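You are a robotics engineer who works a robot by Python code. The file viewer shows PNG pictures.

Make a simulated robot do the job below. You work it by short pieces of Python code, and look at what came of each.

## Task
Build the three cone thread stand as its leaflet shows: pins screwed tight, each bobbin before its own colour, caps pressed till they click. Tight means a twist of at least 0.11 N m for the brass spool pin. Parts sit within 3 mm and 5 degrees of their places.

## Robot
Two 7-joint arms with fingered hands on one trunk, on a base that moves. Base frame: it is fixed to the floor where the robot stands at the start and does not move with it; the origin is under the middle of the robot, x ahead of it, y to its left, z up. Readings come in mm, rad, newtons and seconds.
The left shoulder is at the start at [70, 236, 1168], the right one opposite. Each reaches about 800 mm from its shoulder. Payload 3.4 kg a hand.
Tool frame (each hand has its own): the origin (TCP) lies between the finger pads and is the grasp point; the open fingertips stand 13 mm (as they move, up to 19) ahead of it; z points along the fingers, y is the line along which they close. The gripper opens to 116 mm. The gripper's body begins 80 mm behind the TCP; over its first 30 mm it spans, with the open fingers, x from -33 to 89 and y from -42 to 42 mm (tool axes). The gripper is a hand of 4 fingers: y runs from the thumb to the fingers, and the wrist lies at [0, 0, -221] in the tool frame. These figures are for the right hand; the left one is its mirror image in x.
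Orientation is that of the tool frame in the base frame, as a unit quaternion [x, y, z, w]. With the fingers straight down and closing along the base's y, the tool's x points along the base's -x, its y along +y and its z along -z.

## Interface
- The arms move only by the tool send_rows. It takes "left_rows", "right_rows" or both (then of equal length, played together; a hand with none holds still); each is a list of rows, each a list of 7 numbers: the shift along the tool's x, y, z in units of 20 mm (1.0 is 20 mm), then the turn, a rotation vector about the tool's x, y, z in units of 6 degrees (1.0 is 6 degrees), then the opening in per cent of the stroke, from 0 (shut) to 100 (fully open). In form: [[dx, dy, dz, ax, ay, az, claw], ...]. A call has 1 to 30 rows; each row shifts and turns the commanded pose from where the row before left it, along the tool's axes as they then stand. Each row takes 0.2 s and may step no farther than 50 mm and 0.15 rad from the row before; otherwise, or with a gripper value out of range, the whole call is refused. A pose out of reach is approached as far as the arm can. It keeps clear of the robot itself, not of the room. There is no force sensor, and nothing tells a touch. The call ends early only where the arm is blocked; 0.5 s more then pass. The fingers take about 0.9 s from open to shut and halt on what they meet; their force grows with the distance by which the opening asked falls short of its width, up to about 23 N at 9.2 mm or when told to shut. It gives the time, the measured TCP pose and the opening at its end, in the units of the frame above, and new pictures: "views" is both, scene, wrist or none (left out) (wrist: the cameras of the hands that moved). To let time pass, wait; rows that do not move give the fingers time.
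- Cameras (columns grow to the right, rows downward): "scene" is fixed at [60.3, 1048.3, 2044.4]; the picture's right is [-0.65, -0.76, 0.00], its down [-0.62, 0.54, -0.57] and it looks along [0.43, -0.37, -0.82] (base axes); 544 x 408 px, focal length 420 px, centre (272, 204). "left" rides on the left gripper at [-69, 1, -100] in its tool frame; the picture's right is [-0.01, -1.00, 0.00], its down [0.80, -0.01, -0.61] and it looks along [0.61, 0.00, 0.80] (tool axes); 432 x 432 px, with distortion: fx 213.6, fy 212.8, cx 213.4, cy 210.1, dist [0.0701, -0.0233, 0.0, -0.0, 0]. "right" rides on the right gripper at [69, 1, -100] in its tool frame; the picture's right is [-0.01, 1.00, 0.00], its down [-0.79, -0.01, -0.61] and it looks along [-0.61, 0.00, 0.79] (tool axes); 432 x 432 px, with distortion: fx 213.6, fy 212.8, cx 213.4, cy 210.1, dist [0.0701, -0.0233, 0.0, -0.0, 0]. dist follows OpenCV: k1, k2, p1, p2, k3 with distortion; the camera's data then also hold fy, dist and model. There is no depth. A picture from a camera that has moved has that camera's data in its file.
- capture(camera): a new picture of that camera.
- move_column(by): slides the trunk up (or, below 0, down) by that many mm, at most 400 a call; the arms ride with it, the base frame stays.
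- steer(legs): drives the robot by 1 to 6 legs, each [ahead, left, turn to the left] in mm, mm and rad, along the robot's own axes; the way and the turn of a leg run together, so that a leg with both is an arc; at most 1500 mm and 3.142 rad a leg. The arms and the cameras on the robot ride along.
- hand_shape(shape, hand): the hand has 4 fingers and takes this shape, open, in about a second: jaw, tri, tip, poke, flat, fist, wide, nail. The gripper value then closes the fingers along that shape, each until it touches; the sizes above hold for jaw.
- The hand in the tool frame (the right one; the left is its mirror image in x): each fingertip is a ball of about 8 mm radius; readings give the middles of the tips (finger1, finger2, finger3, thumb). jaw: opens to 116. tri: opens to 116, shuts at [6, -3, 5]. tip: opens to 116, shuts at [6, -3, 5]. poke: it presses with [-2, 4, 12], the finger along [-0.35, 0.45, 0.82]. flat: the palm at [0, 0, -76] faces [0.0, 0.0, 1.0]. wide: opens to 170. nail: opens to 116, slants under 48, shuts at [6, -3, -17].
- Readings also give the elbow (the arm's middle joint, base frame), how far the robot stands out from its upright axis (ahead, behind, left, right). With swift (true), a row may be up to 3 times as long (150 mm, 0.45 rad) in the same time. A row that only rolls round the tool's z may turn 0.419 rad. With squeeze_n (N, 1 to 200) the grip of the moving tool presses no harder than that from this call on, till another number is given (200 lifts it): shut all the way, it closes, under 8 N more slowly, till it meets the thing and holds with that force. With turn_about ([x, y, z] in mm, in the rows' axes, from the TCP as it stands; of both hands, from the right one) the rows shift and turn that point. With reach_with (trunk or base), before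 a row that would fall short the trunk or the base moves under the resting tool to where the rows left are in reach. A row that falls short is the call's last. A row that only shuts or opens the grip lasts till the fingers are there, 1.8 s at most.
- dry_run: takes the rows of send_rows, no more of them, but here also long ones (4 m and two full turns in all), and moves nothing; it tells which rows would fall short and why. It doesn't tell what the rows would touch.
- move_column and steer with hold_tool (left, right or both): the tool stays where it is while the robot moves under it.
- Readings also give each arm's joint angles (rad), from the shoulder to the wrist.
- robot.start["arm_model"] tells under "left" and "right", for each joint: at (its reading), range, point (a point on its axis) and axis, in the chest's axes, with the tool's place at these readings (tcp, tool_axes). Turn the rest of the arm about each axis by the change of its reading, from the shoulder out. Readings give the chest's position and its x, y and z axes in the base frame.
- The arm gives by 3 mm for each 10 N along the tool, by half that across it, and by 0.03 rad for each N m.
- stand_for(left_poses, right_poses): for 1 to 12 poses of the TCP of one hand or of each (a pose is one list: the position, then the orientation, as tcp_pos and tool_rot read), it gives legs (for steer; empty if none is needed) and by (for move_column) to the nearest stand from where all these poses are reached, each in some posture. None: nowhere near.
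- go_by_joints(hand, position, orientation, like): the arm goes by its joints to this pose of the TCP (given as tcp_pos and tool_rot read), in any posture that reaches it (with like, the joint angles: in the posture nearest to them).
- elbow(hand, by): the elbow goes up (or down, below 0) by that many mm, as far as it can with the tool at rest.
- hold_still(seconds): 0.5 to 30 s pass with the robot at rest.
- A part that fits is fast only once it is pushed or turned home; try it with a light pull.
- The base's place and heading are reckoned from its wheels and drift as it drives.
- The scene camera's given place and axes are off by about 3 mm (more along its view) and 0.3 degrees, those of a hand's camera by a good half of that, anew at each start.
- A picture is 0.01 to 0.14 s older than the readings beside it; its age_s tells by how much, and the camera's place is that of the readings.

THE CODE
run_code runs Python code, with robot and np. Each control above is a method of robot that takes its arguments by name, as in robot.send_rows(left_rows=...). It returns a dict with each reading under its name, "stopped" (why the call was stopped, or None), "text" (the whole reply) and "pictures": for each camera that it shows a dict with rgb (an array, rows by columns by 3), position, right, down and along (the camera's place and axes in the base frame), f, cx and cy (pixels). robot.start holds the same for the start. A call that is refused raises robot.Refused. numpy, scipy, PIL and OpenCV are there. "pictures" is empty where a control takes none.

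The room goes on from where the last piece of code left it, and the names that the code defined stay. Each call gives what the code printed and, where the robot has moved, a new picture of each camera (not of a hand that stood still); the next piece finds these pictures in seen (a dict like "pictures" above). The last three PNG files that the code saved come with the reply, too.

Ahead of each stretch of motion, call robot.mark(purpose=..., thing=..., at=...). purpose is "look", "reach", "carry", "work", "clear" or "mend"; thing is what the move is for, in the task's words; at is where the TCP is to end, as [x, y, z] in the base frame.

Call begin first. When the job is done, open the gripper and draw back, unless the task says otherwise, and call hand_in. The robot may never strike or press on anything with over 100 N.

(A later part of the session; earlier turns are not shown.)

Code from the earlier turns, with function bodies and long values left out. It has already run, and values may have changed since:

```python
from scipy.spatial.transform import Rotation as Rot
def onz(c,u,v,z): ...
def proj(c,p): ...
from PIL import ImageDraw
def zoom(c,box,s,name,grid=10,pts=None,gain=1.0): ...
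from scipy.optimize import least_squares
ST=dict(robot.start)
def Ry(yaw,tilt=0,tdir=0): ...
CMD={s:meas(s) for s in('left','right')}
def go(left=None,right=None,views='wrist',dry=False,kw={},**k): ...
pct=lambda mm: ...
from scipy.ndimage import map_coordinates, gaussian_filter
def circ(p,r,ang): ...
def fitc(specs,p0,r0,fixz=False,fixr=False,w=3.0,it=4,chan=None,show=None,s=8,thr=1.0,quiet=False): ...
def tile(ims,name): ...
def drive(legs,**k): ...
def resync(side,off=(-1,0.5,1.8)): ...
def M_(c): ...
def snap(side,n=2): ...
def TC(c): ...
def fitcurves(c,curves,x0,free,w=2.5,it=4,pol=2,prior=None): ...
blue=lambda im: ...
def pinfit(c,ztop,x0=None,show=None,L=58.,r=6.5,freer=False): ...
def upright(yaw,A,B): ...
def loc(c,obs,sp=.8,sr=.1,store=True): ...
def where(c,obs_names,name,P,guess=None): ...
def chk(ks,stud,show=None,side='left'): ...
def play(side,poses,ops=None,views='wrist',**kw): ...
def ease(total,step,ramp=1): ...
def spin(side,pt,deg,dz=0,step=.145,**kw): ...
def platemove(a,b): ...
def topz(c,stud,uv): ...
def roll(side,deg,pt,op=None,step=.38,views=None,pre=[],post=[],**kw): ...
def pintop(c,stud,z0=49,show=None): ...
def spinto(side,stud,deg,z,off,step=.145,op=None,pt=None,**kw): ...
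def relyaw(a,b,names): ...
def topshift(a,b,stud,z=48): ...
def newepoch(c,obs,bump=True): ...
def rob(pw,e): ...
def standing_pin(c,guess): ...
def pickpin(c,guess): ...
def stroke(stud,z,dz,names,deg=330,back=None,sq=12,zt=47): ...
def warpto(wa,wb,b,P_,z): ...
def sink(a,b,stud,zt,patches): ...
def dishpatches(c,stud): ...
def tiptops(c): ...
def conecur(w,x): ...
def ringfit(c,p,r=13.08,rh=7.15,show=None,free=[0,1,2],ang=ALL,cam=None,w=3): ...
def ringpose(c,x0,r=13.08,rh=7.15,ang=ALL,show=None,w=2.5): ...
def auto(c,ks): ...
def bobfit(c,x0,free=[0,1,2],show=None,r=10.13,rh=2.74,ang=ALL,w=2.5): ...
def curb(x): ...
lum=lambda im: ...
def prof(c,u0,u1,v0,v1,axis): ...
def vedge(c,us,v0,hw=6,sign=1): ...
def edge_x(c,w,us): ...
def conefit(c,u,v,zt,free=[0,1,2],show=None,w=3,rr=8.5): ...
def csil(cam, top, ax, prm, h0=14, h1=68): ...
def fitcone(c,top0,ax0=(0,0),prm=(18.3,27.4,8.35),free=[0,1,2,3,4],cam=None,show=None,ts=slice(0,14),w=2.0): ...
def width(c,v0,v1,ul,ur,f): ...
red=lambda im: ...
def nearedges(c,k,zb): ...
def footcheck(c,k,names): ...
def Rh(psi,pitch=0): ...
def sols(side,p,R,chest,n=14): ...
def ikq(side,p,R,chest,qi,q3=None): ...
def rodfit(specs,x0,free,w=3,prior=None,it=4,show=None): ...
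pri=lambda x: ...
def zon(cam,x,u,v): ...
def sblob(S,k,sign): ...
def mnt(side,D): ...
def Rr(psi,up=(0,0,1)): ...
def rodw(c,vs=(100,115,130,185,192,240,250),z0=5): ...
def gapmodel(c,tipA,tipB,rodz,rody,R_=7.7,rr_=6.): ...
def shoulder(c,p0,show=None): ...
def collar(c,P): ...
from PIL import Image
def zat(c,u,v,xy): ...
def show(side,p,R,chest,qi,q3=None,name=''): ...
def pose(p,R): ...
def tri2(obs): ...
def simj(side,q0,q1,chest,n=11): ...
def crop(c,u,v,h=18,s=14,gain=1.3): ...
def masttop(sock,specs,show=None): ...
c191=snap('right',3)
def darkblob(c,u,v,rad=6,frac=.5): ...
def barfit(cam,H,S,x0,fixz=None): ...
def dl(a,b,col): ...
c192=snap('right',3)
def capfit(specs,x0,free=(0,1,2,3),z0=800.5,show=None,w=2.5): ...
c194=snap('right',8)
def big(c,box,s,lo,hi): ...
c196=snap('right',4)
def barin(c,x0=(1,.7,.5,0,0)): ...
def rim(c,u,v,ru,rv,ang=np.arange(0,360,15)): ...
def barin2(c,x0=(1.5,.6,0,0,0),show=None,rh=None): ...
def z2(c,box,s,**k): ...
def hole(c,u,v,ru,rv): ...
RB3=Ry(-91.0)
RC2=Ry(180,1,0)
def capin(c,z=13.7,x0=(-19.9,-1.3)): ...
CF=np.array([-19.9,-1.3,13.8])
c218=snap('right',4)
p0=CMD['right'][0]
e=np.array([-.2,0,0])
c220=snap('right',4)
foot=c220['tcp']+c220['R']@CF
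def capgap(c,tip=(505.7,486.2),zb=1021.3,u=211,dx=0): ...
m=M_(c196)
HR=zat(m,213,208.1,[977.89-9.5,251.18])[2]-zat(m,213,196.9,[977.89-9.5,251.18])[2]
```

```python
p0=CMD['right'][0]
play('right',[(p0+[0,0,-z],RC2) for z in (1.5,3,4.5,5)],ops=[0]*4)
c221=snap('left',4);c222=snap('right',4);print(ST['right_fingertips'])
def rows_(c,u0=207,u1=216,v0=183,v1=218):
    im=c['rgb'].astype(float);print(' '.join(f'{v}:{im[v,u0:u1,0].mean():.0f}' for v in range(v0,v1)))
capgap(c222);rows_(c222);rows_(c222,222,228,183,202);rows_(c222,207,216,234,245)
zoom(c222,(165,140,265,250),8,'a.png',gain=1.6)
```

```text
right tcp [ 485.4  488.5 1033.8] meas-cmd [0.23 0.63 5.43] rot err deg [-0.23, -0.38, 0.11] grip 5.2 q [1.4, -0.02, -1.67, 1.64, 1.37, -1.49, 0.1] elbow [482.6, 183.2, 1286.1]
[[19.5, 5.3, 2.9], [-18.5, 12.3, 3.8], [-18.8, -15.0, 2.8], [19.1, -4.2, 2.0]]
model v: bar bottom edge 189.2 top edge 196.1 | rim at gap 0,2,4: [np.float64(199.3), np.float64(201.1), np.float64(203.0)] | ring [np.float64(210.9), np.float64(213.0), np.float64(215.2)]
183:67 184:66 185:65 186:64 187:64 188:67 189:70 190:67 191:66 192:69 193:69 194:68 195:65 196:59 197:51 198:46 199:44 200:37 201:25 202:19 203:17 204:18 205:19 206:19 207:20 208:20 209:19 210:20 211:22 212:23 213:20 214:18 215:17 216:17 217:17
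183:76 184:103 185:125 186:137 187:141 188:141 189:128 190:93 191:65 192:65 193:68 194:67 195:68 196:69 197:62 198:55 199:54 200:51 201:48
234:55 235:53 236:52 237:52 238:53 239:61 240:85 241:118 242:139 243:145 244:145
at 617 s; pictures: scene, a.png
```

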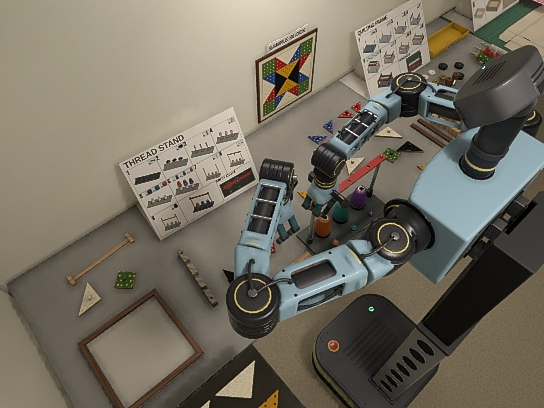

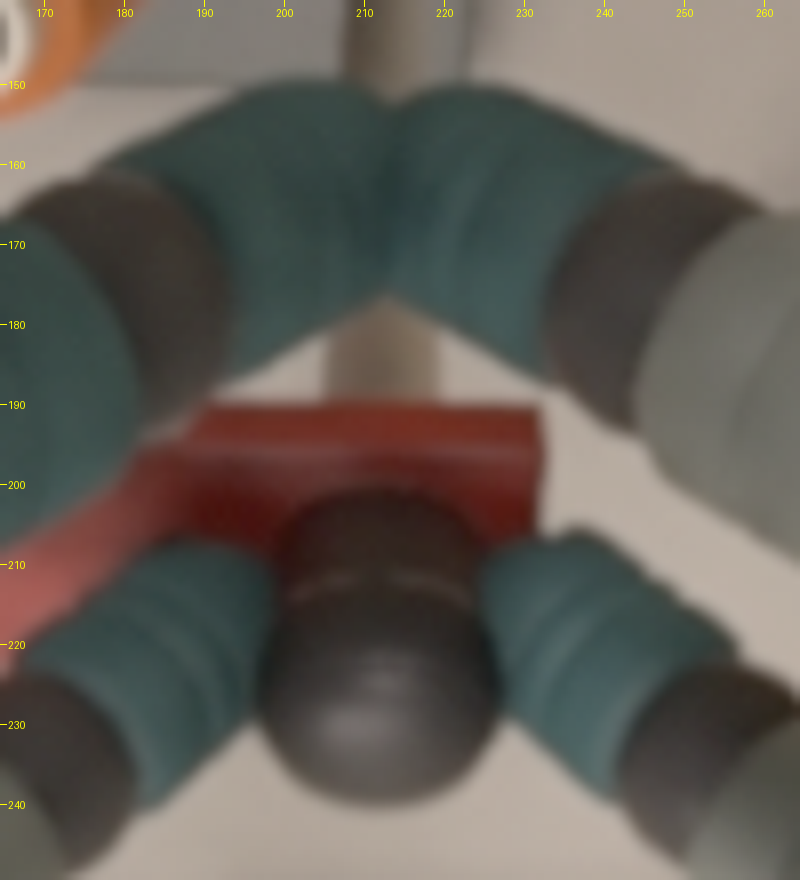

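```python
p0=CMD['right'][0];PRESS0=p0.copy()
play('right',[(p0+[0,0,z],RC2) for z in (3,6,8,9.5,10.5)],ops=[0]*5)
c223=snap('left',4);c224=snap('right',4);print(ST['right_fingertips'])
capgap(c224);rows_(c224);rows_(c224,222,228,180,202);rows_(c224,207,216,234,245)
zoom(c224,(165,140,265,250),8,'a.png',gain=1.6)
for c in (c221,c223): rows_(c,224,233,247,260)
```

```text
right tcp [ 484.6  487.6 1038.8] meas-cmd [-0.57 -0.27 -0.07] rot err deg [-0.0, -0.03, 0.23] grip 5.0 q [1.42, -0.01, -1.67, 1.65, 1.39, -1.49, 0.1] elbow [480.0, 182.8, 1287.3]
[[19.5, 5.3, 2.9], [-18.5, 12.3, 3.8], [-19.1, -15.0, 4.1], [19.1, -4.2, 2.0]]
model v: bar bottom edge 186.0 top edge 192.5 | rim at gap 0,2,4: [np.float64(195.6), np.float64(197.3), np.float64(199.1)] | ring [np.float64(206.5), np.float64(208.4), np.float64(210.5)]
183:66 184:65 185:64 186:64 187:66 188:68 189:66 190:64 191:66 192:67 193:67 194:67 195:64 196:52 197:44 198:43 199:40 200:29 201:20 202:18 203:19 204:19 205:20 206:20 207:20 208:20 209:19 210:22 211:25 212:22 213:19 214:18 215:18 216:19 217:20
180:33 181:38 182:52 183:76 184:104 185:126 186:138 187:143 188:141 189:119 190:85 191:63 192:65 193:68 194:70 195:74 196:72 197:62 198:56 199:54 200:51 201:47
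234:52 235:51 236:51 237:52 238:58 239:80 240:113 241:138 242:145 243:145 244:144
247:95 248:92 249:90 250:90 251:89 252:78 253:67 254:61 255:52 256:47 257:46 258:44 259:45
247:95 248:96 249:96 250:96 251:93 252:90 253:90 254:91 255:84 256:75 257:69 258:58 259:50
at 618 s; pictures: scene, right, a.png
```

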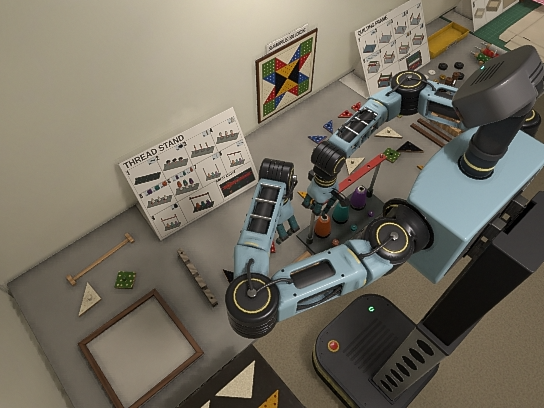

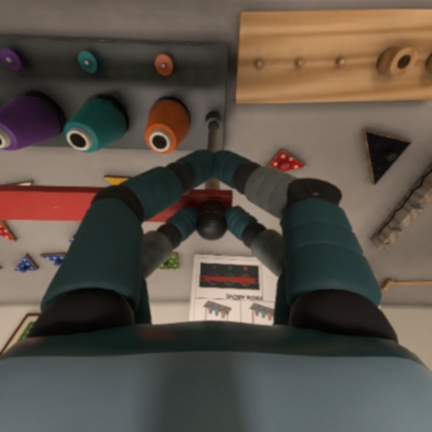

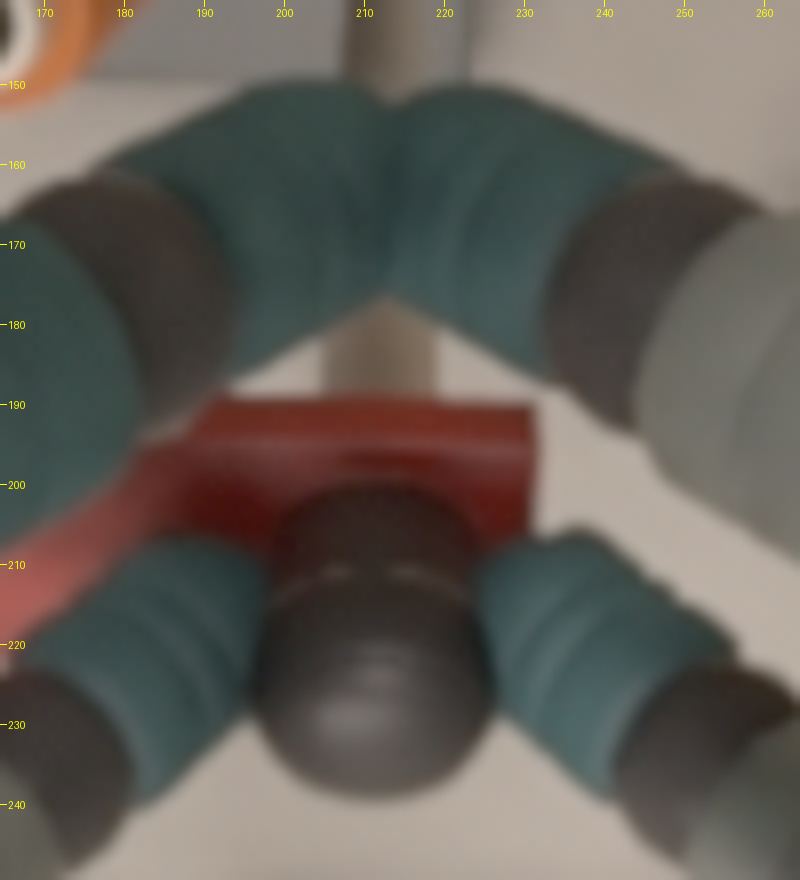

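```python
p0=CMD['right'][0]
play('right',[(p0+[0,0,-z],RC2) for z in (2,4.5,6.5,8)],ops=[0]*4,views=None)
c225=snap('left',3);rows_(c225,224,233,247,260)
robot.mark(purpose='clear',thing='cap',at=[500.,400.,1100.])
p0=CMD['right'][0]
play('right',[(p0+[0,0,2],RC2),(p0+[0,0,3],RC2),(p0+[0,0,3.5],RC2)],ops=[pct(20),pct(28),pct(32)],views=None)
c226=snap('right',3)
p0=CMD['right'][0];pl=CMD['left'][0]
PRw=np.array([560,-40,1090.]);PLw=np.array([470,860,1120.])
wr=[(p0+[0,0,45],RC2,pct(32)),(p0+[10,-100,62],RC2,pct(32)),(PRw,RC2,pct(30))];wl=[(PLw,RB3,pct(50))]
go(left=wl,right=wr,dry=True,v=30,blend=25)
zoom(c226,(165,140,265,250),8,'a.png',gain=1.6)
print(robot.stand_for(right_poses=[pose([720,-496,815],Ry(170)),pose([486,196,1034],Ry(180))])['text'])
```

```text
right tcp [ 485.5  489.2 1033.2] meas-cmd [0.33 1.33 2.33] rot err deg [-0.23, -0.26, 0.23] grip 5.1 q [1.41, -0.02, -1.68, 1.64, 1.38, -1.48, 0.1] elbow [479.7, 184.2, 1287.6]
247:97 248:94 249:92 250:92 251:91 252:81 253:70 254:64 255:56 256:50 257:48 258:45 259:47
right tcp [ 485.7  488.  1034.5] meas-cmd [0.53 0.13 0.13] rot err deg [-0.12, -0.26, 0.23] grip 31.5 q [1.41, -0.02, -1.67, 1.65, 1.38, -1.49, 0.1] elbow [481.8, 183.2, 1290.3]
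22 rows
every row is in reach
left fingertips at the last pose, as now bent (base frame): [[439.0, 880.0, 1114.0], [439.0, 842.0, 1114.0], [503.0, 841.0, 1114.0], [504.0, 879.0, 1113.0]]
right fingertips at the last pose, as now bent (base frame): [[543.0, -16.0, 1084.0], [581.0, -16.0, 1085.0], [581.0, -66.0, 1085.0], [543.0, -64.0, 1084.0]]
legs: [[150.0, -375.0, 0.0], [0.0, 0.0, 0.262]]
by: -100.0
at 622 s; pictures: scene, right, a.png
```

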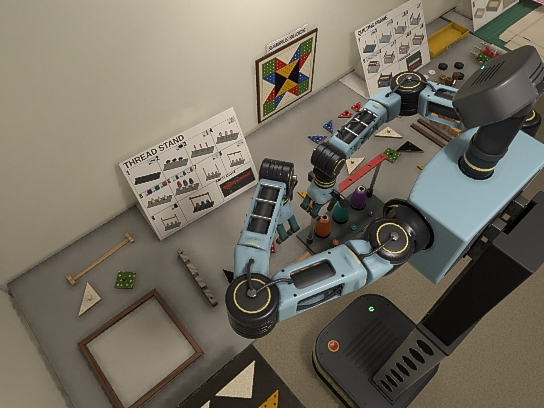

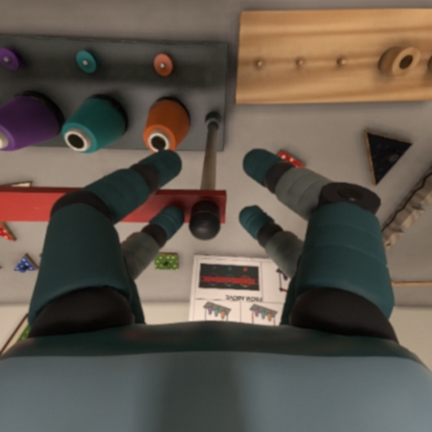

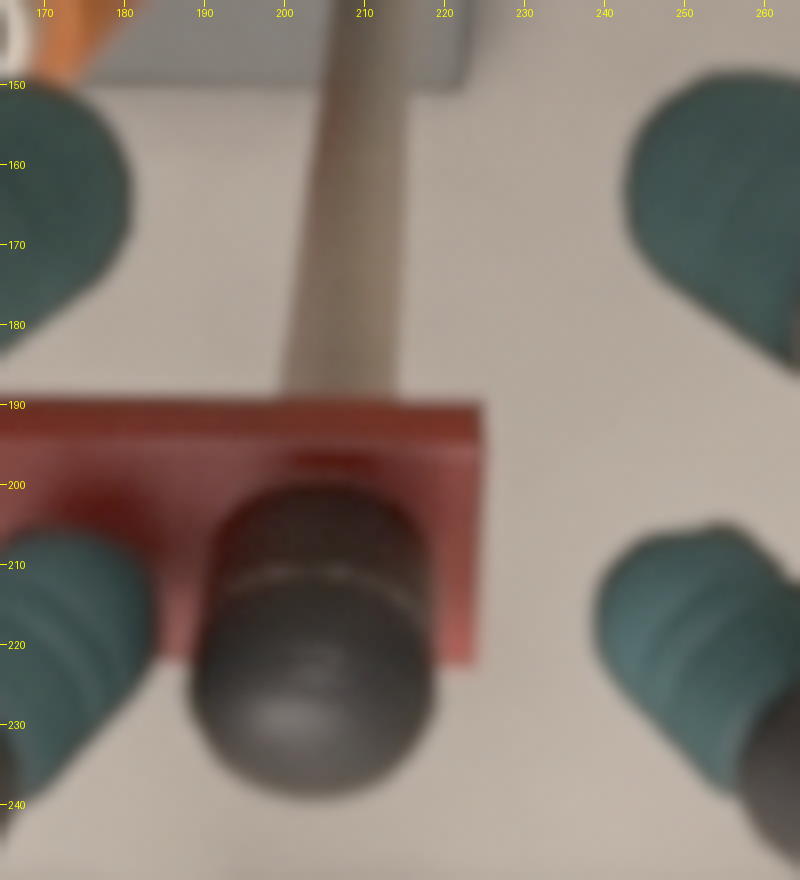

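```python
p0=CMD['right'][0]
play('right',[(p0+[0,0,z],RC2) for z in (4,12,24,36,45)],ops=[pct(32)]*5)
c227=snap('right',4);c228=snap('left',3);S8=snap('scene',4)
mR=M_(c227);mL=M_(c228)
pts=np.r_[proj(mR,circ([505.7,486.2,1033],9.4,np.arange(0,360,20))),[proj(mR,np.array([517.8,499.03,1021.3]))],proj(mR,circ([504,486.2,844],11,np.arange(0,360,30)))]
zoom(c227,(170,90,260,215),7,'a.png',gain=1.4,pts=pts)
```

```text
right tcp [ 486.3  487.1 1080. ] meas-cmd [ 1.13 -0.77  0.63] rot err deg [-0.12, 0.08, 0.23] grip 30.8 q [1.47, -0.0, -1.59, 1.68, 1.45, -1.56, 0.11] elbow [482.6, 182.4, 1302.2]
at 625 s; pictures: scene, right, a.png
```

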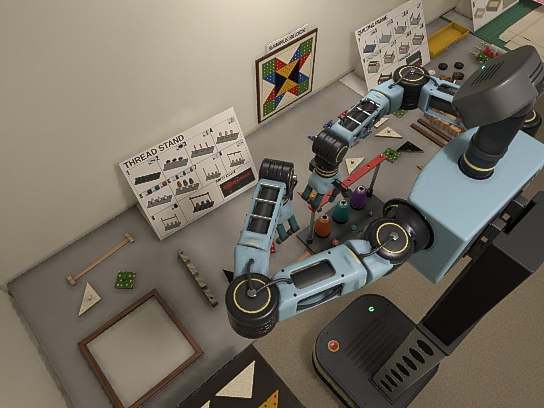

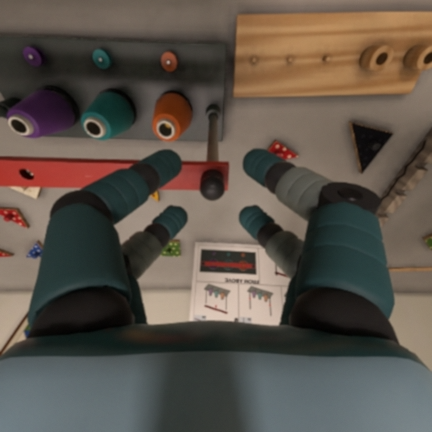

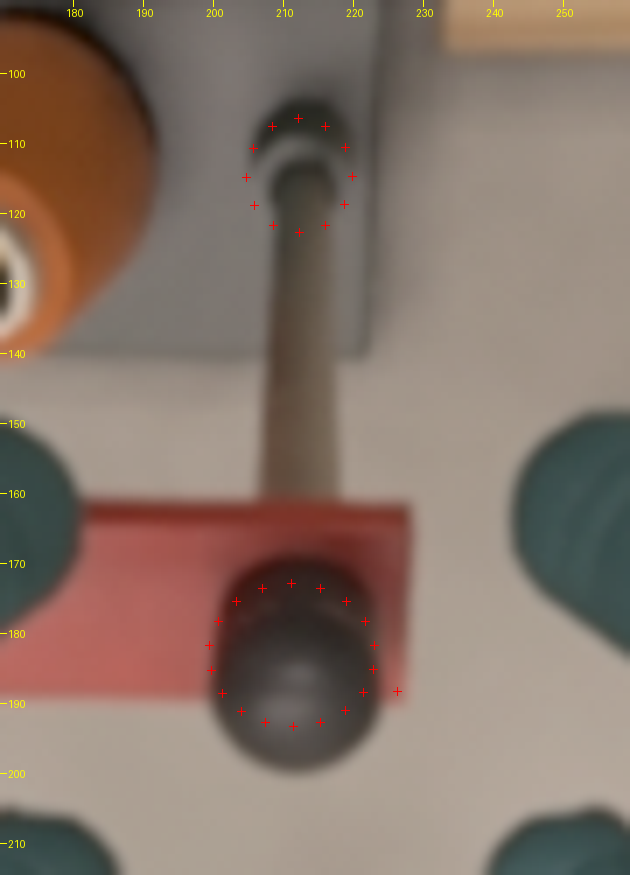

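```python
PRw=np.array([625,-70,1090.]);PLw=np.array([470,860,1120.])
robot.mark(purpose='reach',thing='cap',at=[720.,-496.,815.])
wr=[(np.array([530,250,1095.]),RC2,pct(30)),(PRw,RC2,pct(30))];wl=[(PLw,RB3,pct(50))]
r=go(left=wl,right=wr,v=35,views=None)
r=drive([[100.,-420.,0.]])
resync('left',(0,0,0));resync('right',(0,0,0))
c229=snap('right',4);c230=snap('left',3);S9=snap('scene',4);print(ST['chest position'])
Image.fromarray(c229['rgb']).resize((864,864),Image.BICUBIC).save('a.png')
```

```text
left tcp [ 469.8  861.3 1118. ] meas-cmd [-0.2  1.3 -2. ] rot err deg [-0.0, -0.16, -0.3] grip 49.2 q [1.82, 1.86, -1.75, 2.05, -1.6, 1.65, 0.18] elbow [166.5, 892.7, 1314.3]
right tcp [ 626.5  -70.6 1089.1] meas-cmd [ 1.5 -0.6 -0.9] rot err deg [-0.12, 0.08, 0.23] grip 29.2 q [1.51, 1.28, -1.56, 1.48, 1.55, -1.51, -1.37] elbow [321.0, -101.4, 1327.8]
base [241.6 -27.   -0. ] stopped None
left tcp [ 568.1  444.3 1118. ] meas-cmd [-4.7  1.8 -2. ] rot err deg [-0.16, 0.0, -0.46] grip 49.2 q [1.82, 1.86, -1.75, 2.05, -1.6, 1.65, 0.18] elbow [263.5, 481.5, 1314.0]
right tcp [ 721.1 -484.9 1090.9] meas-cmd [-6.7  2.6  0.9] rot err deg [-0.11, -0.03, -0.12] grip 29.2 q [1.51, 1.28, -1.56, 1.48, 1.55, -1.5, -1.37] elbow [411.2, -520.4, 1327.1]
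[240.3, -27.7, 1333.0]
at 633 s; pictures: scene, right, left, a.png
```

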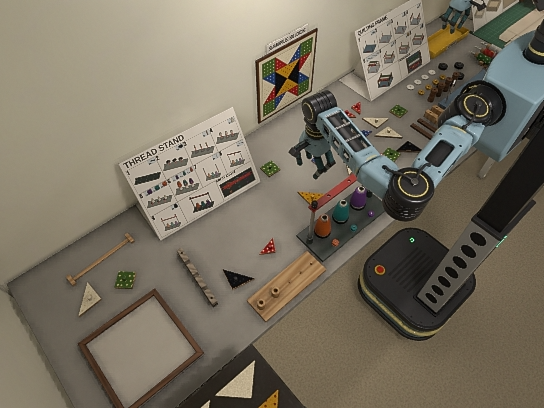

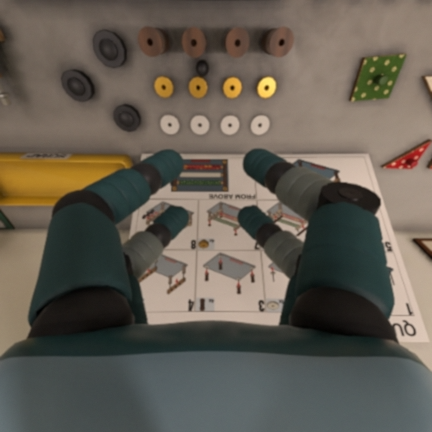

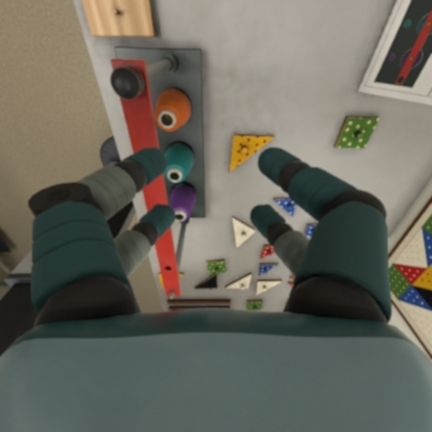

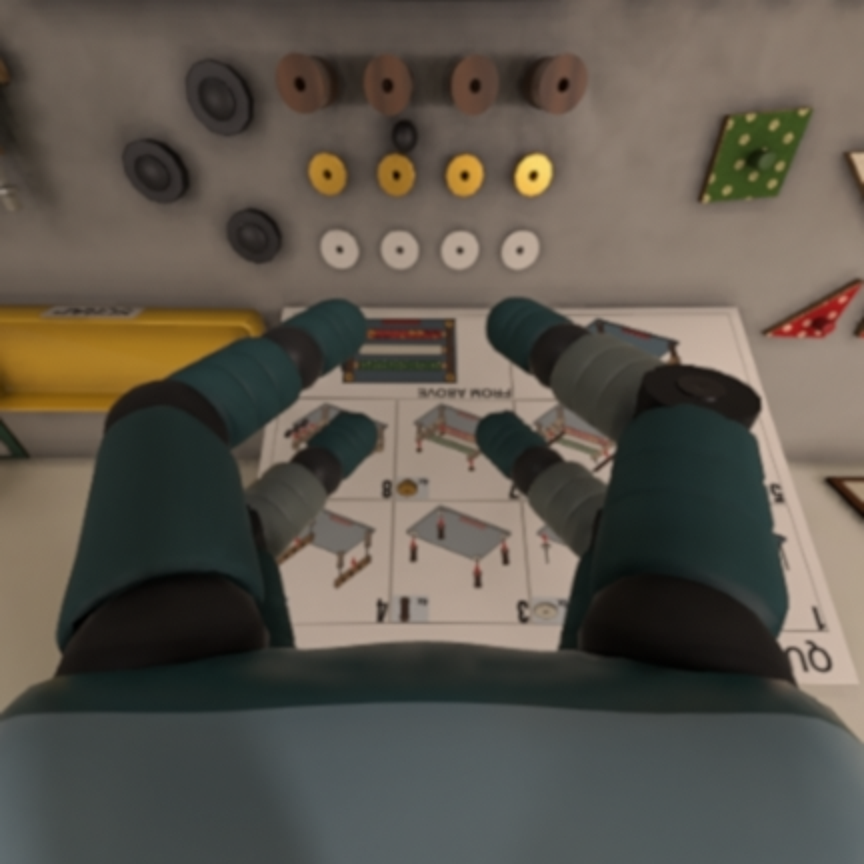

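```python
m=M_(c229);c229=snap('right',8);m=M_(c229)
PO=[darkblob(c229,*q,rad=5) for q in ((150,42),(193.5,42.5),(237.5,42.5),(281.5,42.3))]
NU=[darkblob(c229,*q,rad=4) for q in ((163.5,87.5),(198,87.7),(232,87.7),(266.5,87.7))]
WA=[darkblob(c229,*q,rad=4) for q in ((169.5,124.7),(199.7,124.9),(229.7,125),(260,125))]
wa=np.array([onz(m,*q,803) for q in WA]);pitch=np.linalg.norm(wa[-1]-wa[0])/3;print(wa.round(1),pitch)
from scipy.optimize import brentq
for nm,Q in (('post',PO),('nut',NU)):
    z=brentq(lambda z:np.linalg.norm(onz(m,*Q[-1],z)-onz(m,*Q[0],z))/3-pitch,780,950);print(nm,z,np.array([onz(m,*q,z) for q in Q]).round(1))
zoom(c229,(130,15,300,145),7,'a.png',gain=1.3)
zoom(S9,(400,55,470,115),14,'b.png',gain=1.3)
```

```text
[[ 767.6 -562.4  803. ]
 [ 768.4 -510.2  803. ]
 [ 769.2 -457.8  803. ]
 [ 770.  -405.9  803. ]] 52.18897800847301
post 859.1042243089809 [[ 656.9 -560.5  859.1]
 [ 657.8 -508.7  859.1]
 [ 658.5 -456.2  859.1]
 [ 659.3 -404.   859.1]]
nut 813.2150930747099 [[ 710.2 -561.5  813.2]
 [ 710.9 -509.2  813.2]
 [ 711.7 -457.1  813.2]
 [ 712.6 -404.9  813.2]]
at 633 s; pictures: a.png, b.png
```

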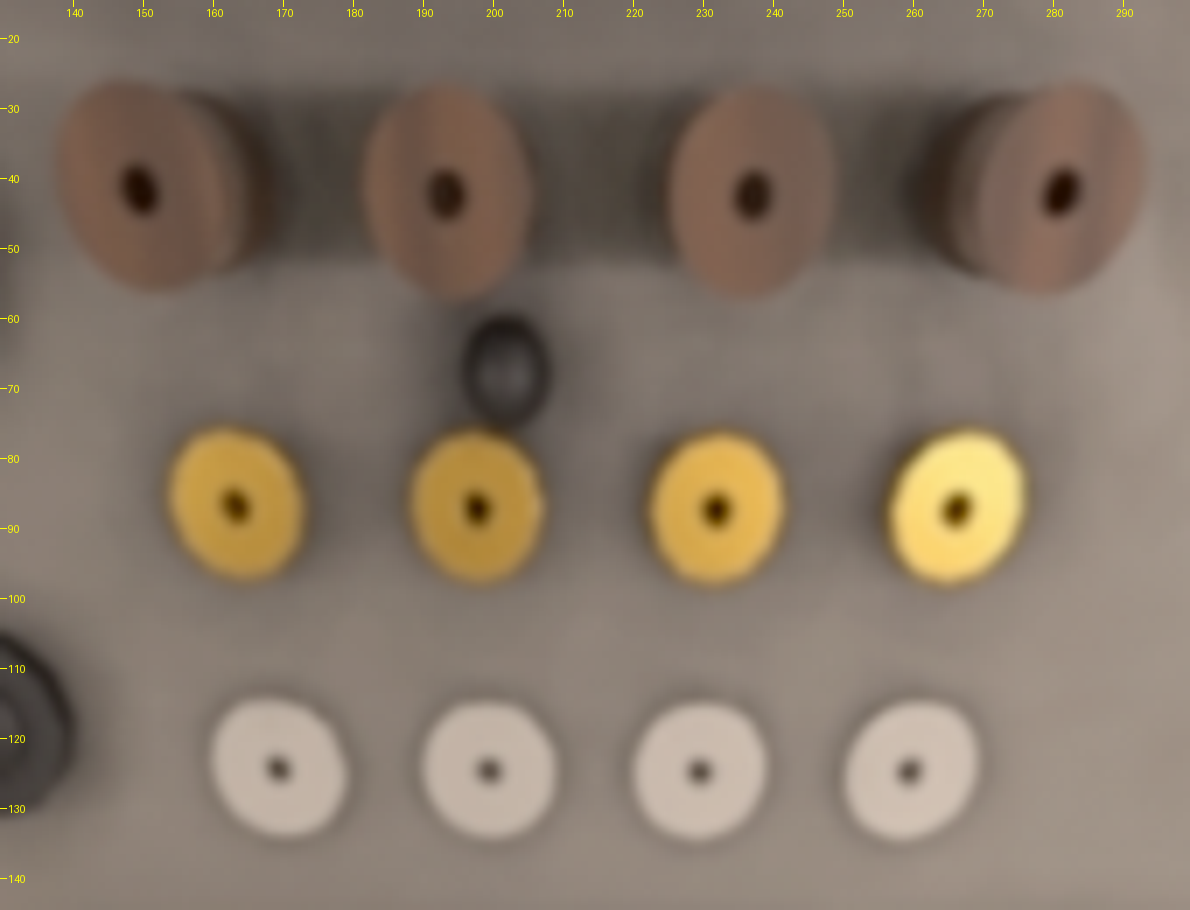

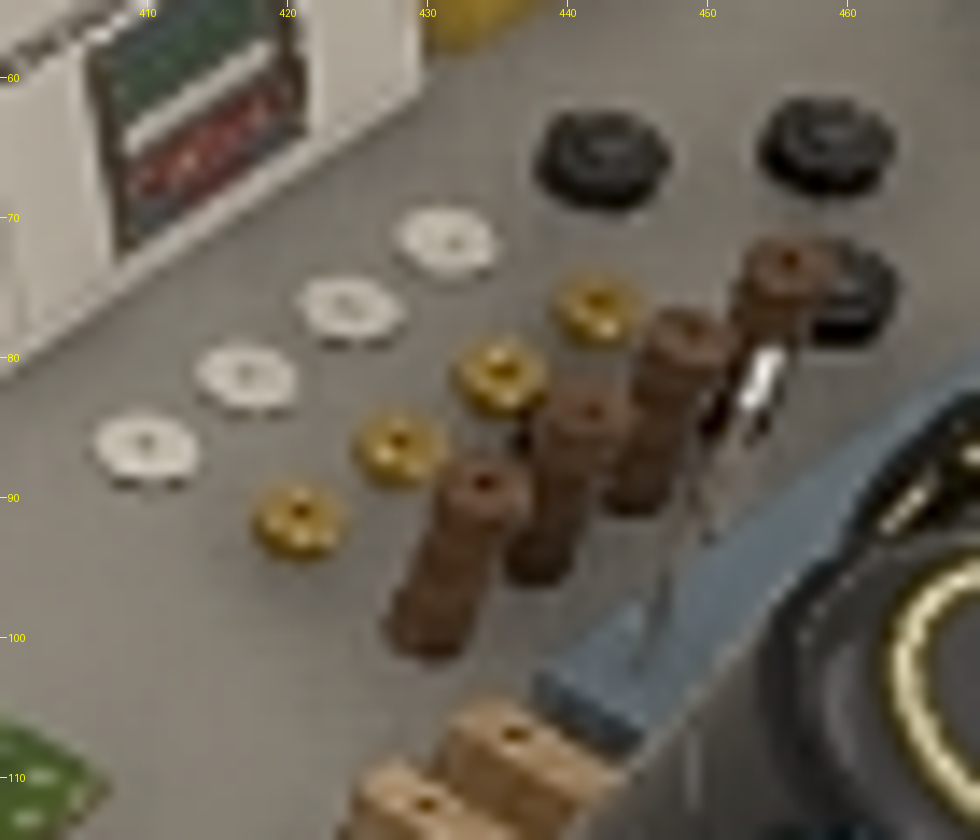

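```python
A=np.arange(0,360,10)
POc=np.array([fitc([(m,A,0)],onz(m,*q,859.1),14,fixz=True,w=3,quiet=True) for q in PO]);print(POc.round(1))
NUc=np.array([fitc([(m,A,-1)],onz(m,*q,812.8),14,fixz=True,w=3,quiet=True) for q in NU]);print(NUc.round(1))
WAc=np.array([fitc([(m,A,-1)],onz(m,*q,803),16,fixz=True,w=3,quiet=True) for q in WA]);print(WAc.round(1))
cp=fitc([(m,np.r_[np.arange(45,136,10),np.arange(225,316,10),np.arange(150,211,10)],1)],onz(m,201.8,67.5,808),9.5,fixz=True,w=2)
t=TC(c196)
pts=[]
for X in (19,-19):
    for y in range(-70,71,10):
        for z in range(-70,11,10):
            if X==19: pts.append(proj(t,np.array([X,y,z],float)))
im=Image.fromarray((255*(c196['rgb']/255.)**(1/1.6)).astype(np.uint8)).crop((0,130,432,350)).resize((1512,770),Image.BICUBIC);d=ImageDraw.Draw(im)
for y in range(-60,61,10):
    for z in range(-70,11,10):
        u,v=proj(t,np.array([19,y,z],float));x_=(u+.5)*3.5;y_=(v-130+.5)*3.5;d.ellipse([x_-2,y_-2,x_+2,y_+2],fill=(255,255,0))
        if y%20==0 and z%20==0:d.text((x_+3,y_),f'{y},{z}',fill=(255,255,0))
im.save('a.png')
```

```text
[[ 657.  -558.7  859.1   15.4]
 [ 657.8 -508.5  859.1   14.1]
 [ 658.5 -456.4  859.1   14. ]
 [ 659.3 -404.2  859.1   13.9]]
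[[ 710.1 -561.4  812.8   13.5]
 [ 710.8 -509.3  812.8   13.6]
 [ 711.8 -456.9  812.8   13.5]
 [ 712.6 -404.8  812.8   13.5]]
[[ 767.7 -562.4  803.    16. ]
 [ 768.5 -510.2  803.    16. ]
 [ 769.4 -457.9  803.    16. ]
 [ 770.1 -405.5  803.    15.9]]
circle [687.38, -501.92, 808.0, 9.72] rms px 0.09 n 27
at 633 s; pictures: a.png
```

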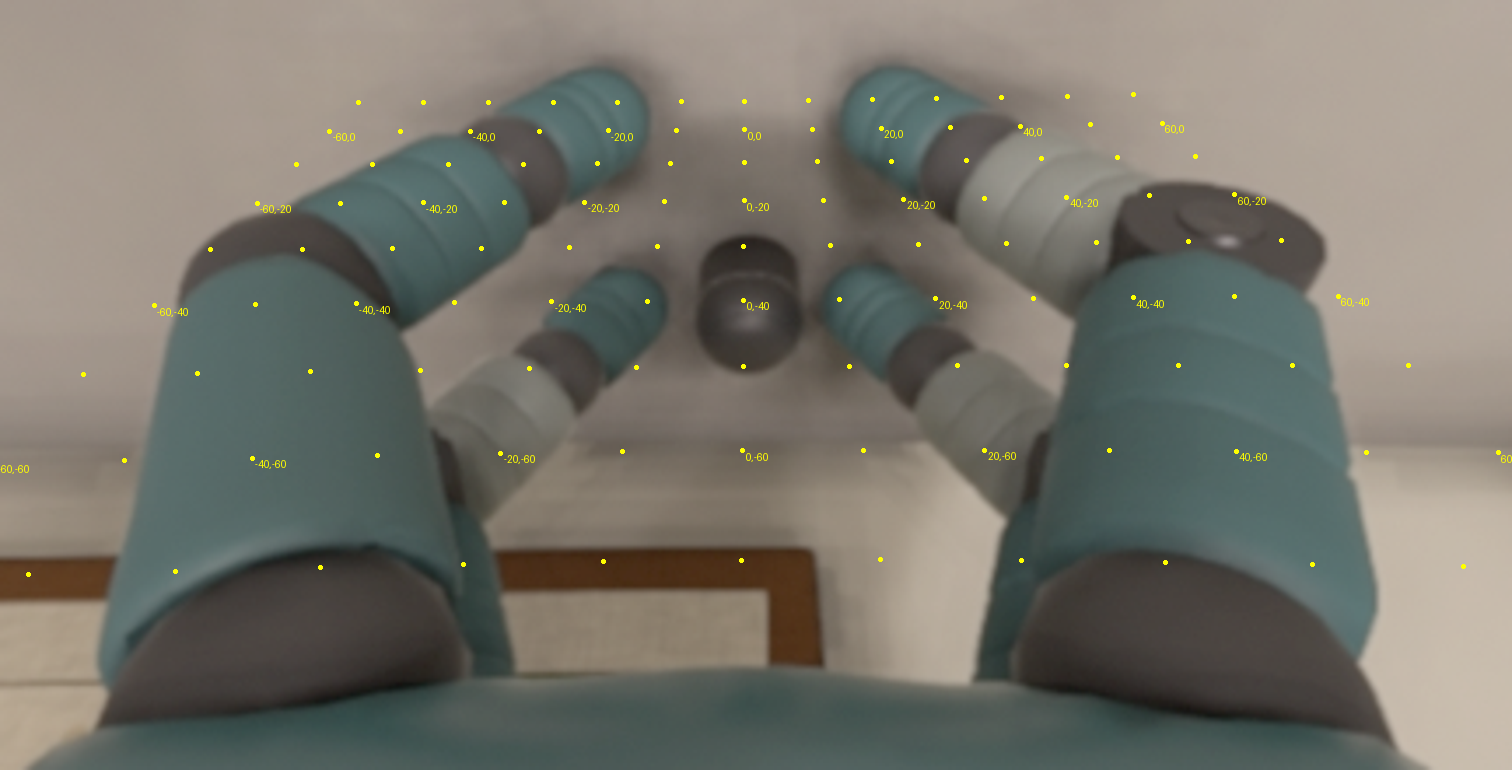

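```python
from scipy.spatial import ConvexHull
def capsil(cam,base,r,h,c_):
    a=np.radians(np.arange(0,360,4));P=[np.c_[r*np.cos(a),r*np.sin(a),0*a]]
    for t in np.radians(np.arange(0,90,6)): P.append(np.c_[r*np.cos(t)*np.cos(a),r*np.cos(t)*np.sin(a),0*a+h+c_*np.sin(t)])
    return proj(cam,np.vstack(P)+base)
def support(uv,dirs): return (uv@dirs.T).max(0)
def outline(c,cam,base,par,angs,w=2.2):
    uv=capsil(cam,base,*par);D=np.c_[np.cos(np.radians(angs)),np.sin(np.radians(angs))];Y=lum(c['rgb'].astype(float))**2.2;out=[]
    for d in D:
        p=uv[(uv@d).argmax()];s=np.arange(-w,w+.01,.1);q=p+np.outer(s,d);g=np.gradient(map_coordinates(Y**(1/2.2),[q[:,1],q[:,0]],order=3));k=g[2:-2].argmax()+2;out.append((q[k]@d,g[k]*10))
    out=np.array(out);ok=out[:,1]>5;return D[ok],out[ok,0]
views=[(c196,M_(c196),np.array([977.9,251.2,800.5]),np.arange(0,360,12)),(c194,M_(c194),np.array([978.8,251.1,800.5]),np.arange(0,360,12)),(c192,M_(c192),np.array([979.4,252.1,800.5]),np.arange(0,360,12)),(c191,M_(c191),np.array([979.7,250.8,800.5]),np.arange(0,360,12))]
par=np.array([9.5,13,8.])
for it in range(2):
    ob=[outline(c,cam,b,par,a) for c,cam,b,a in views]
    def f(x): return np.concatenate([support(capsil(cam,b+np.r_[x[4+2*i:6+2*i],0],*x[:3]),D)+x[3]-s for i,((c,cam,b,a),(D,s)) in enumerate(zip(views,ob))])
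    r=least_squares(f,np.r_[par,0,np.zeros(8)],loss='soft_l1',f_scale=.15,diff_step=1e-3,x_scale=1);par=r.x[:3];print(r.x.round(2),np.sqrt(np.mean(r.fun**2)).round(2))
for h,c_ in ((12,9.5),(12,10.5),(13,8),(14,7),(15,6)):
    rr=least_squares(lambda y:f(np.r_[y[0],h,c_,y[1:]]),np.r_[9.5,0,np.zeros(8)]+1e-2,loss='soft_l1',f_scale=.15);print(h,c_,rr.x[:2].round(2),np.sqrt(np.mean(rr.fun**2)).round(3))
tile([z2(c228,(208,244,248,290),15,gain=1.5),z2(c230,(104,58,150,104),15,gain=1.5)],'a.png')
```

```text
[ 9.74 12.7  10.31 -0.21 -0.06 -0.05  0.02  0.    0.13  0.    0.14 -0.  ] 0.11
[ 9.7  12.78 10.23 -0.19 -0.09 -0.06 -0.    0.    0.14  0.    0.12 -0.03] 0.11
12 9.5 [ 9.94 -0.14] 0.233
12 10.5 [ 9.85 -0.16] 0.141
13 8 [ 9.85 -0.13] 0.258
14 7 [ 9.71 -0.14] 0.229
15 6 [ 9.6  -0.18] 0.207
at 633 s; pictures: t.png, a.png
```

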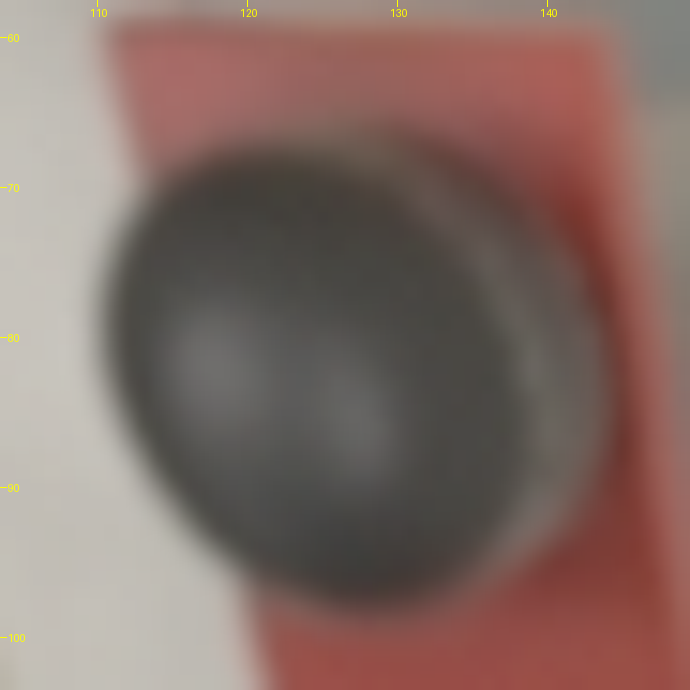

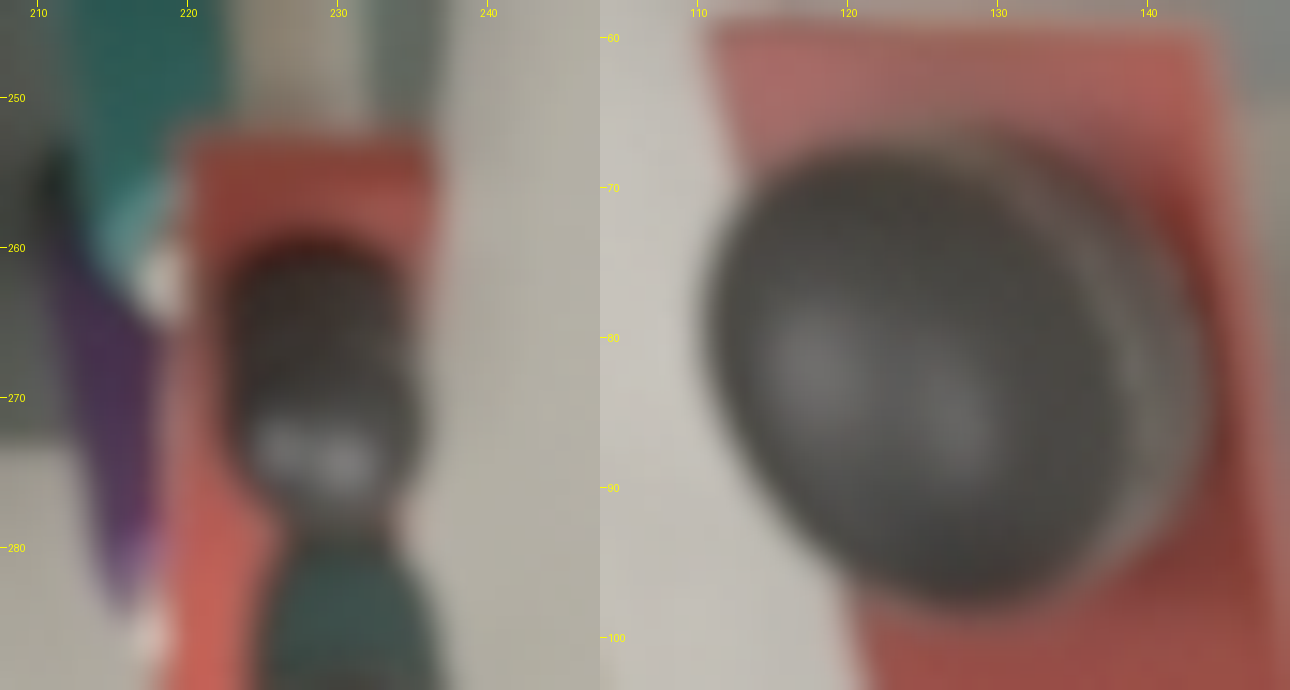

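```python
def fingerpts(o):
    d=(o-28.8)/2;P=[];Rr_=[]
    J=[(22.4+d,4.7,7.9),(31+d*.9,-13,8.6),(47+d*.7,-37,11.2),(32,-80,12.5)]
    for X in (19,-19):
        for sg in (1,-1):
            for k in range(3):
                a,b=np.array(J[k]),np.array(J[k+1])
                for t in np.linspace(0,1,7):
                    q=a+(b-a)*t;P.append([X,sg*q[0]+.3,q[1]]);Rr_.append(q[2] if (t in (0,1) or k==2) else min(q[2],(8,9.4,11)[k]))
    return np.array(P),np.array(Rr_)
OBJ=[(657,-560.5,14,859.1),(657.8,-508.5,14,859.1),(658.5,-456.4,14,859.1),(710.1,-561.4,13.6,813),(710.8,-509.3,13.6,813),(711.8,-456.9,13.6,813)]
def clear_(p,R,o,OBJ,det=False):
    P,r=FP[o];Wp=P@R.T+p;out=[]
    for x,y,rad,top in OBJ:
        dh=np.hypot(Wp[:,0]-x,Wp[:,1]-y)-rad;dv=Wp[:,2]-top
        d=np.where((dh>0)&(dv>0),np.hypot(dh,dv),np.maximum(dh,dv))-r;out.append(d.min())
    out.append((Wp[:,2]-r).min()-800.5)
    return np.round(out,1) if det else min(out)
FP={o:fingerpts(o) for o in (16,17,20,23,24,25,26)}
def Rg(yaw,tilt,roll): return Ry(yaw)@Rot.from_euler('y',tilt,degrees=True).as_matrix()@Rot.from_euler('x',roll,degrees=True).as_matrix()
CP2=np.array([687.4,-501.9,800.5])
def score(yaw,tilt,roll,h,OBJ=OBJ,cp=CP2,X=19,det=False):
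    R=Rg(yaw,tilt,roll);p=cp+[0,0,h]-R@np.array([X,.3,4.7])
    s=[clear_(p,R,o,OBJ,det) for o in (16,20,24)]+[clear_(p+[0,0,z],R,24,OBJ,det) for z in (8,16,30,45)]
    return np.min(s,0)
res=[]
for yaw in range(150,211,2):
    for tilt in range(-16,17,2):
        for roll in (-6,-3,0,3,6):
            res.append((score(yaw,tilt,roll,14.),yaw,tilt,roll))
res.sort(reverse=True)
for r_ in res[:10]: print(np.round(r_,1),score(*r_[1:],14.,det=True),Rg(*r_[1:])[:,2].round(2))
for r_ in [x for x in res if x[3]==0][:5]: print(np.round(r_,1),score(*r_[1:],14.,det=True),score(*r_[1:],15.,det=True))
```

```text
[  1.4 172.   -8.    6. ] [ 1.4  5.9  3.7 16.6  1.5  9.7  4. ] [ 0.12 -0.12 -0.98]
[  1.3 174.   -8.    6. ] [ 2.1  6.7  2.1 18.   1.3 10.2  4. ] [ 0.13 -0.12 -0.98]
[  1. 168.  -6.   6.] [ 1.1  5.   8.4 13.6  1.   8.6  4. ] [ 0.08 -0.12 -0.99]
[  0.8 170.   -8.    6. ] [ 0.8  5.1  5.3 15.3  1.7  9.1  4. ] [ 0.12 -0.13 -0.98]
[  0.7 170.   -6.    6. ] [ 1.7  5.8  6.8 14.9  0.7  9.   4. ] [ 0.08 -0.12 -0.99]
[  0.6 166.   -6.    6. ] [ 0.6  4.2  9.9 12.3  1.3  8.2  4. ] [ 0.08 -0.13 -0.99]
[  0.6 174.  -10.    6. ] [ 1.1  6.1  0.6 18.4  2.5 10.3  4. ] [ 0.16 -0.12 -0.98]
[  0.5 176.   -8.    6. ] [ 2.9  7.4  0.5 19.2  1.2  9.8  4. ] [ 0.13 -0.11 -0.98]
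[  0.5 174.   -8.    3. ] [ 0.5  7.2  1.7 17.3  0.6 10.9  5.1] [ 0.13 -0.07 -0.99]
[  0.5 172.  -10.    6. ] [ 0.5  5.3  2.1 17.1  2.6  9.8  4. ] [ 0.16 -0.13 -0.98]
[ -0.2 176.   -8.    0. ] [ 0.3  8.   0.4 17.9 -0.2 10.9  6.1] [ 0.3  8.   0.8 18.4  0.7 11.4  7.1]
[ -0.8 174.   -8.    0. ] [-0.8  7.4  1.8 16.7 -0.1 11.6  6.1] [-0.8  7.4  2.2 17.1  0.8 11.8  7.1]
[ -0.8 172.   -6.    0. ] [-0.8  6.9  4.9 14.8 -0.8 11.   6.1] [-0.8  6.9  5.2 15.3 -0.  11.3  7.1]
[ -0.9 162.    6.    0. ] [-0.3  4.2 20.8  5.2 -0.9  8.8  2.1] [-0.3  4.2 20.8  5.7 -0.9  9.3  3.1]
[ -1. 162.   8.   0.] [ 0.6  4.2 21.6  4.6 -1.   8.8  0.8] [ 0.6  4.2 21.6  5.  -1.   9.2  1.8]
at 633 s; pictures: none, as the robot has not moved
```

```python
res=[]
for yaw in range(162,187,2):
    for tilt in range(-16,1,1):
        for roll in (6,8,10,12):
            res.append((score(yaw,tilt,roll,14.),yaw,tilt,roll))
res.sort(reverse=True)
for ro in (6,8,10,12):
    for r_ in [x for x in res if x[3]==ro][:2]: print(np.round(r_,1),score(*r_[1:],14.,det=True),Rg(*r_[1:])[:,2].round(2))
RG=Rg(172,-7,9);gR=CP2+[0,0,14]-RG@np.array([19,.3,4.7]);print(gR,score(172,-7,9,14.,det=True))
ch=np.array(ST['chest position'])
q=show('right',gR,RG,ch,ST['right_joint angles'],-1.55)
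q=show('right',[520,196,1040],RG,ch,ST['right_joint angles'],-1.55)
go(right=[(gR+[0,0,90],RG,pct(24)),(gR,RG,pct(24))],dry=True,v=25)
```

```text
[  1.4 172.   -8.    6. ] [ 1.4  5.9  3.7 16.6  1.5  9.7  4. ] [ 0.12 -0.12 -0.98]
[  1.4 174.   -9.    6. ] [ 1.6  6.4  1.4 18.2  1.9 10.3  4. ] [ 0.14 -0.12 -0.98]
[  2.4 172.   -9.    8. ] [ 2.4  5.2  2.9 17.2  2.5  9.1  3.4] [ 0.13 -0.16 -0.98]
[  2.2 170.   -8.    8. ] [ 2.3  4.7  5.3 15.7  2.2  8.6  3.3] [ 0.11 -0.16 -0.98]
[  2.7 170.  -11.   10. ] [ 2.9  3.   3.  16.9  3.5  8.1  2.7] [ 0.15 -0.2  -0.97]
[  2.7 170.  -10.   10. ] [ 3.2  3.4  3.9 16.6  3.2  8.1  2.7] [ 0.14 -0.2  -0.97]
[  2. 170. -11.  12.] [ 4.7  2.3  3.6 17.3  3.2  7.5  2. ] [ 0.15 -0.24 -0.96]
[  2. 172. -10.  12.] [ 5.2  3.6  2.7 18.2  3.6  8.   2. ] [ 0.14 -0.23 -0.96]
[ 705.57 -504.01  821.47] [ 4.1  5.6  4.6 16.9  1.6  8.8  3. ]
 right q [0.89, 0.99, -1.55, 1.13, 1.21, -0.87, -1.09] err 0.0 sh [308.0, -266.0, 1333.0] elb [443.0, -479.0, 1225.0] d 518
 right q [1.21, -0.4, -1.57, 1.36, 1.14, -1.67, 0.32] err 42.5 sh [308.0, -266.0, 1333.0] elb [533.0, -132.0, 1248.0] d 484
13 rows
every row is in reach
right fingertips at the last pose, as now bent (base frame): [[691.0, -480.0, 809.0], [728.0, -486.0, 815.0], [721.0, -532.0, 822.0], [684.0, -526.0, 817.0]]
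at 633 s; pictures: scene
```

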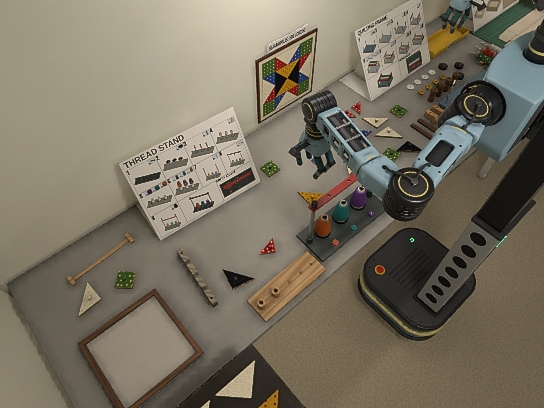

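```python
RG=Rg(171.5,-9.5,8.5);gR=CP2+[0,0,14]-RG@np.array([19,.3,4.7]);print(gR,score(171.5,-9.5,8.5,14.,det=True))
robot.mark(purpose='reach',thing='cap',at=[float(x) for x in gR])
r=go(right=[(gR+[0,0,110],RG,pct(24)),(gR+[0,0,40],RG,pct(24))],v=24)
c231=snap('right',6)
Image.fromarray(c231['rgb']).resize((864,864),Image.BICUBIC).save('a.png')
```

```text
[ 705.23 -504.16  822.26] [ 2.4  4.7  2.8 17.1  3.   8.9  3.2]
right tcp [ 704.6 -505.7  861.1] meas-cmd [-0.63 -1.54 -1.16] rot err deg [0.11, 0.21, -0.03] grip 24.1 q [1.12, 1.11, -1.8, 1.31, 1.25, -0.83, -0.99] elbow [436.0, -499.9, 1263.9]
at 636 s; pictures: scene, right, a.png
```

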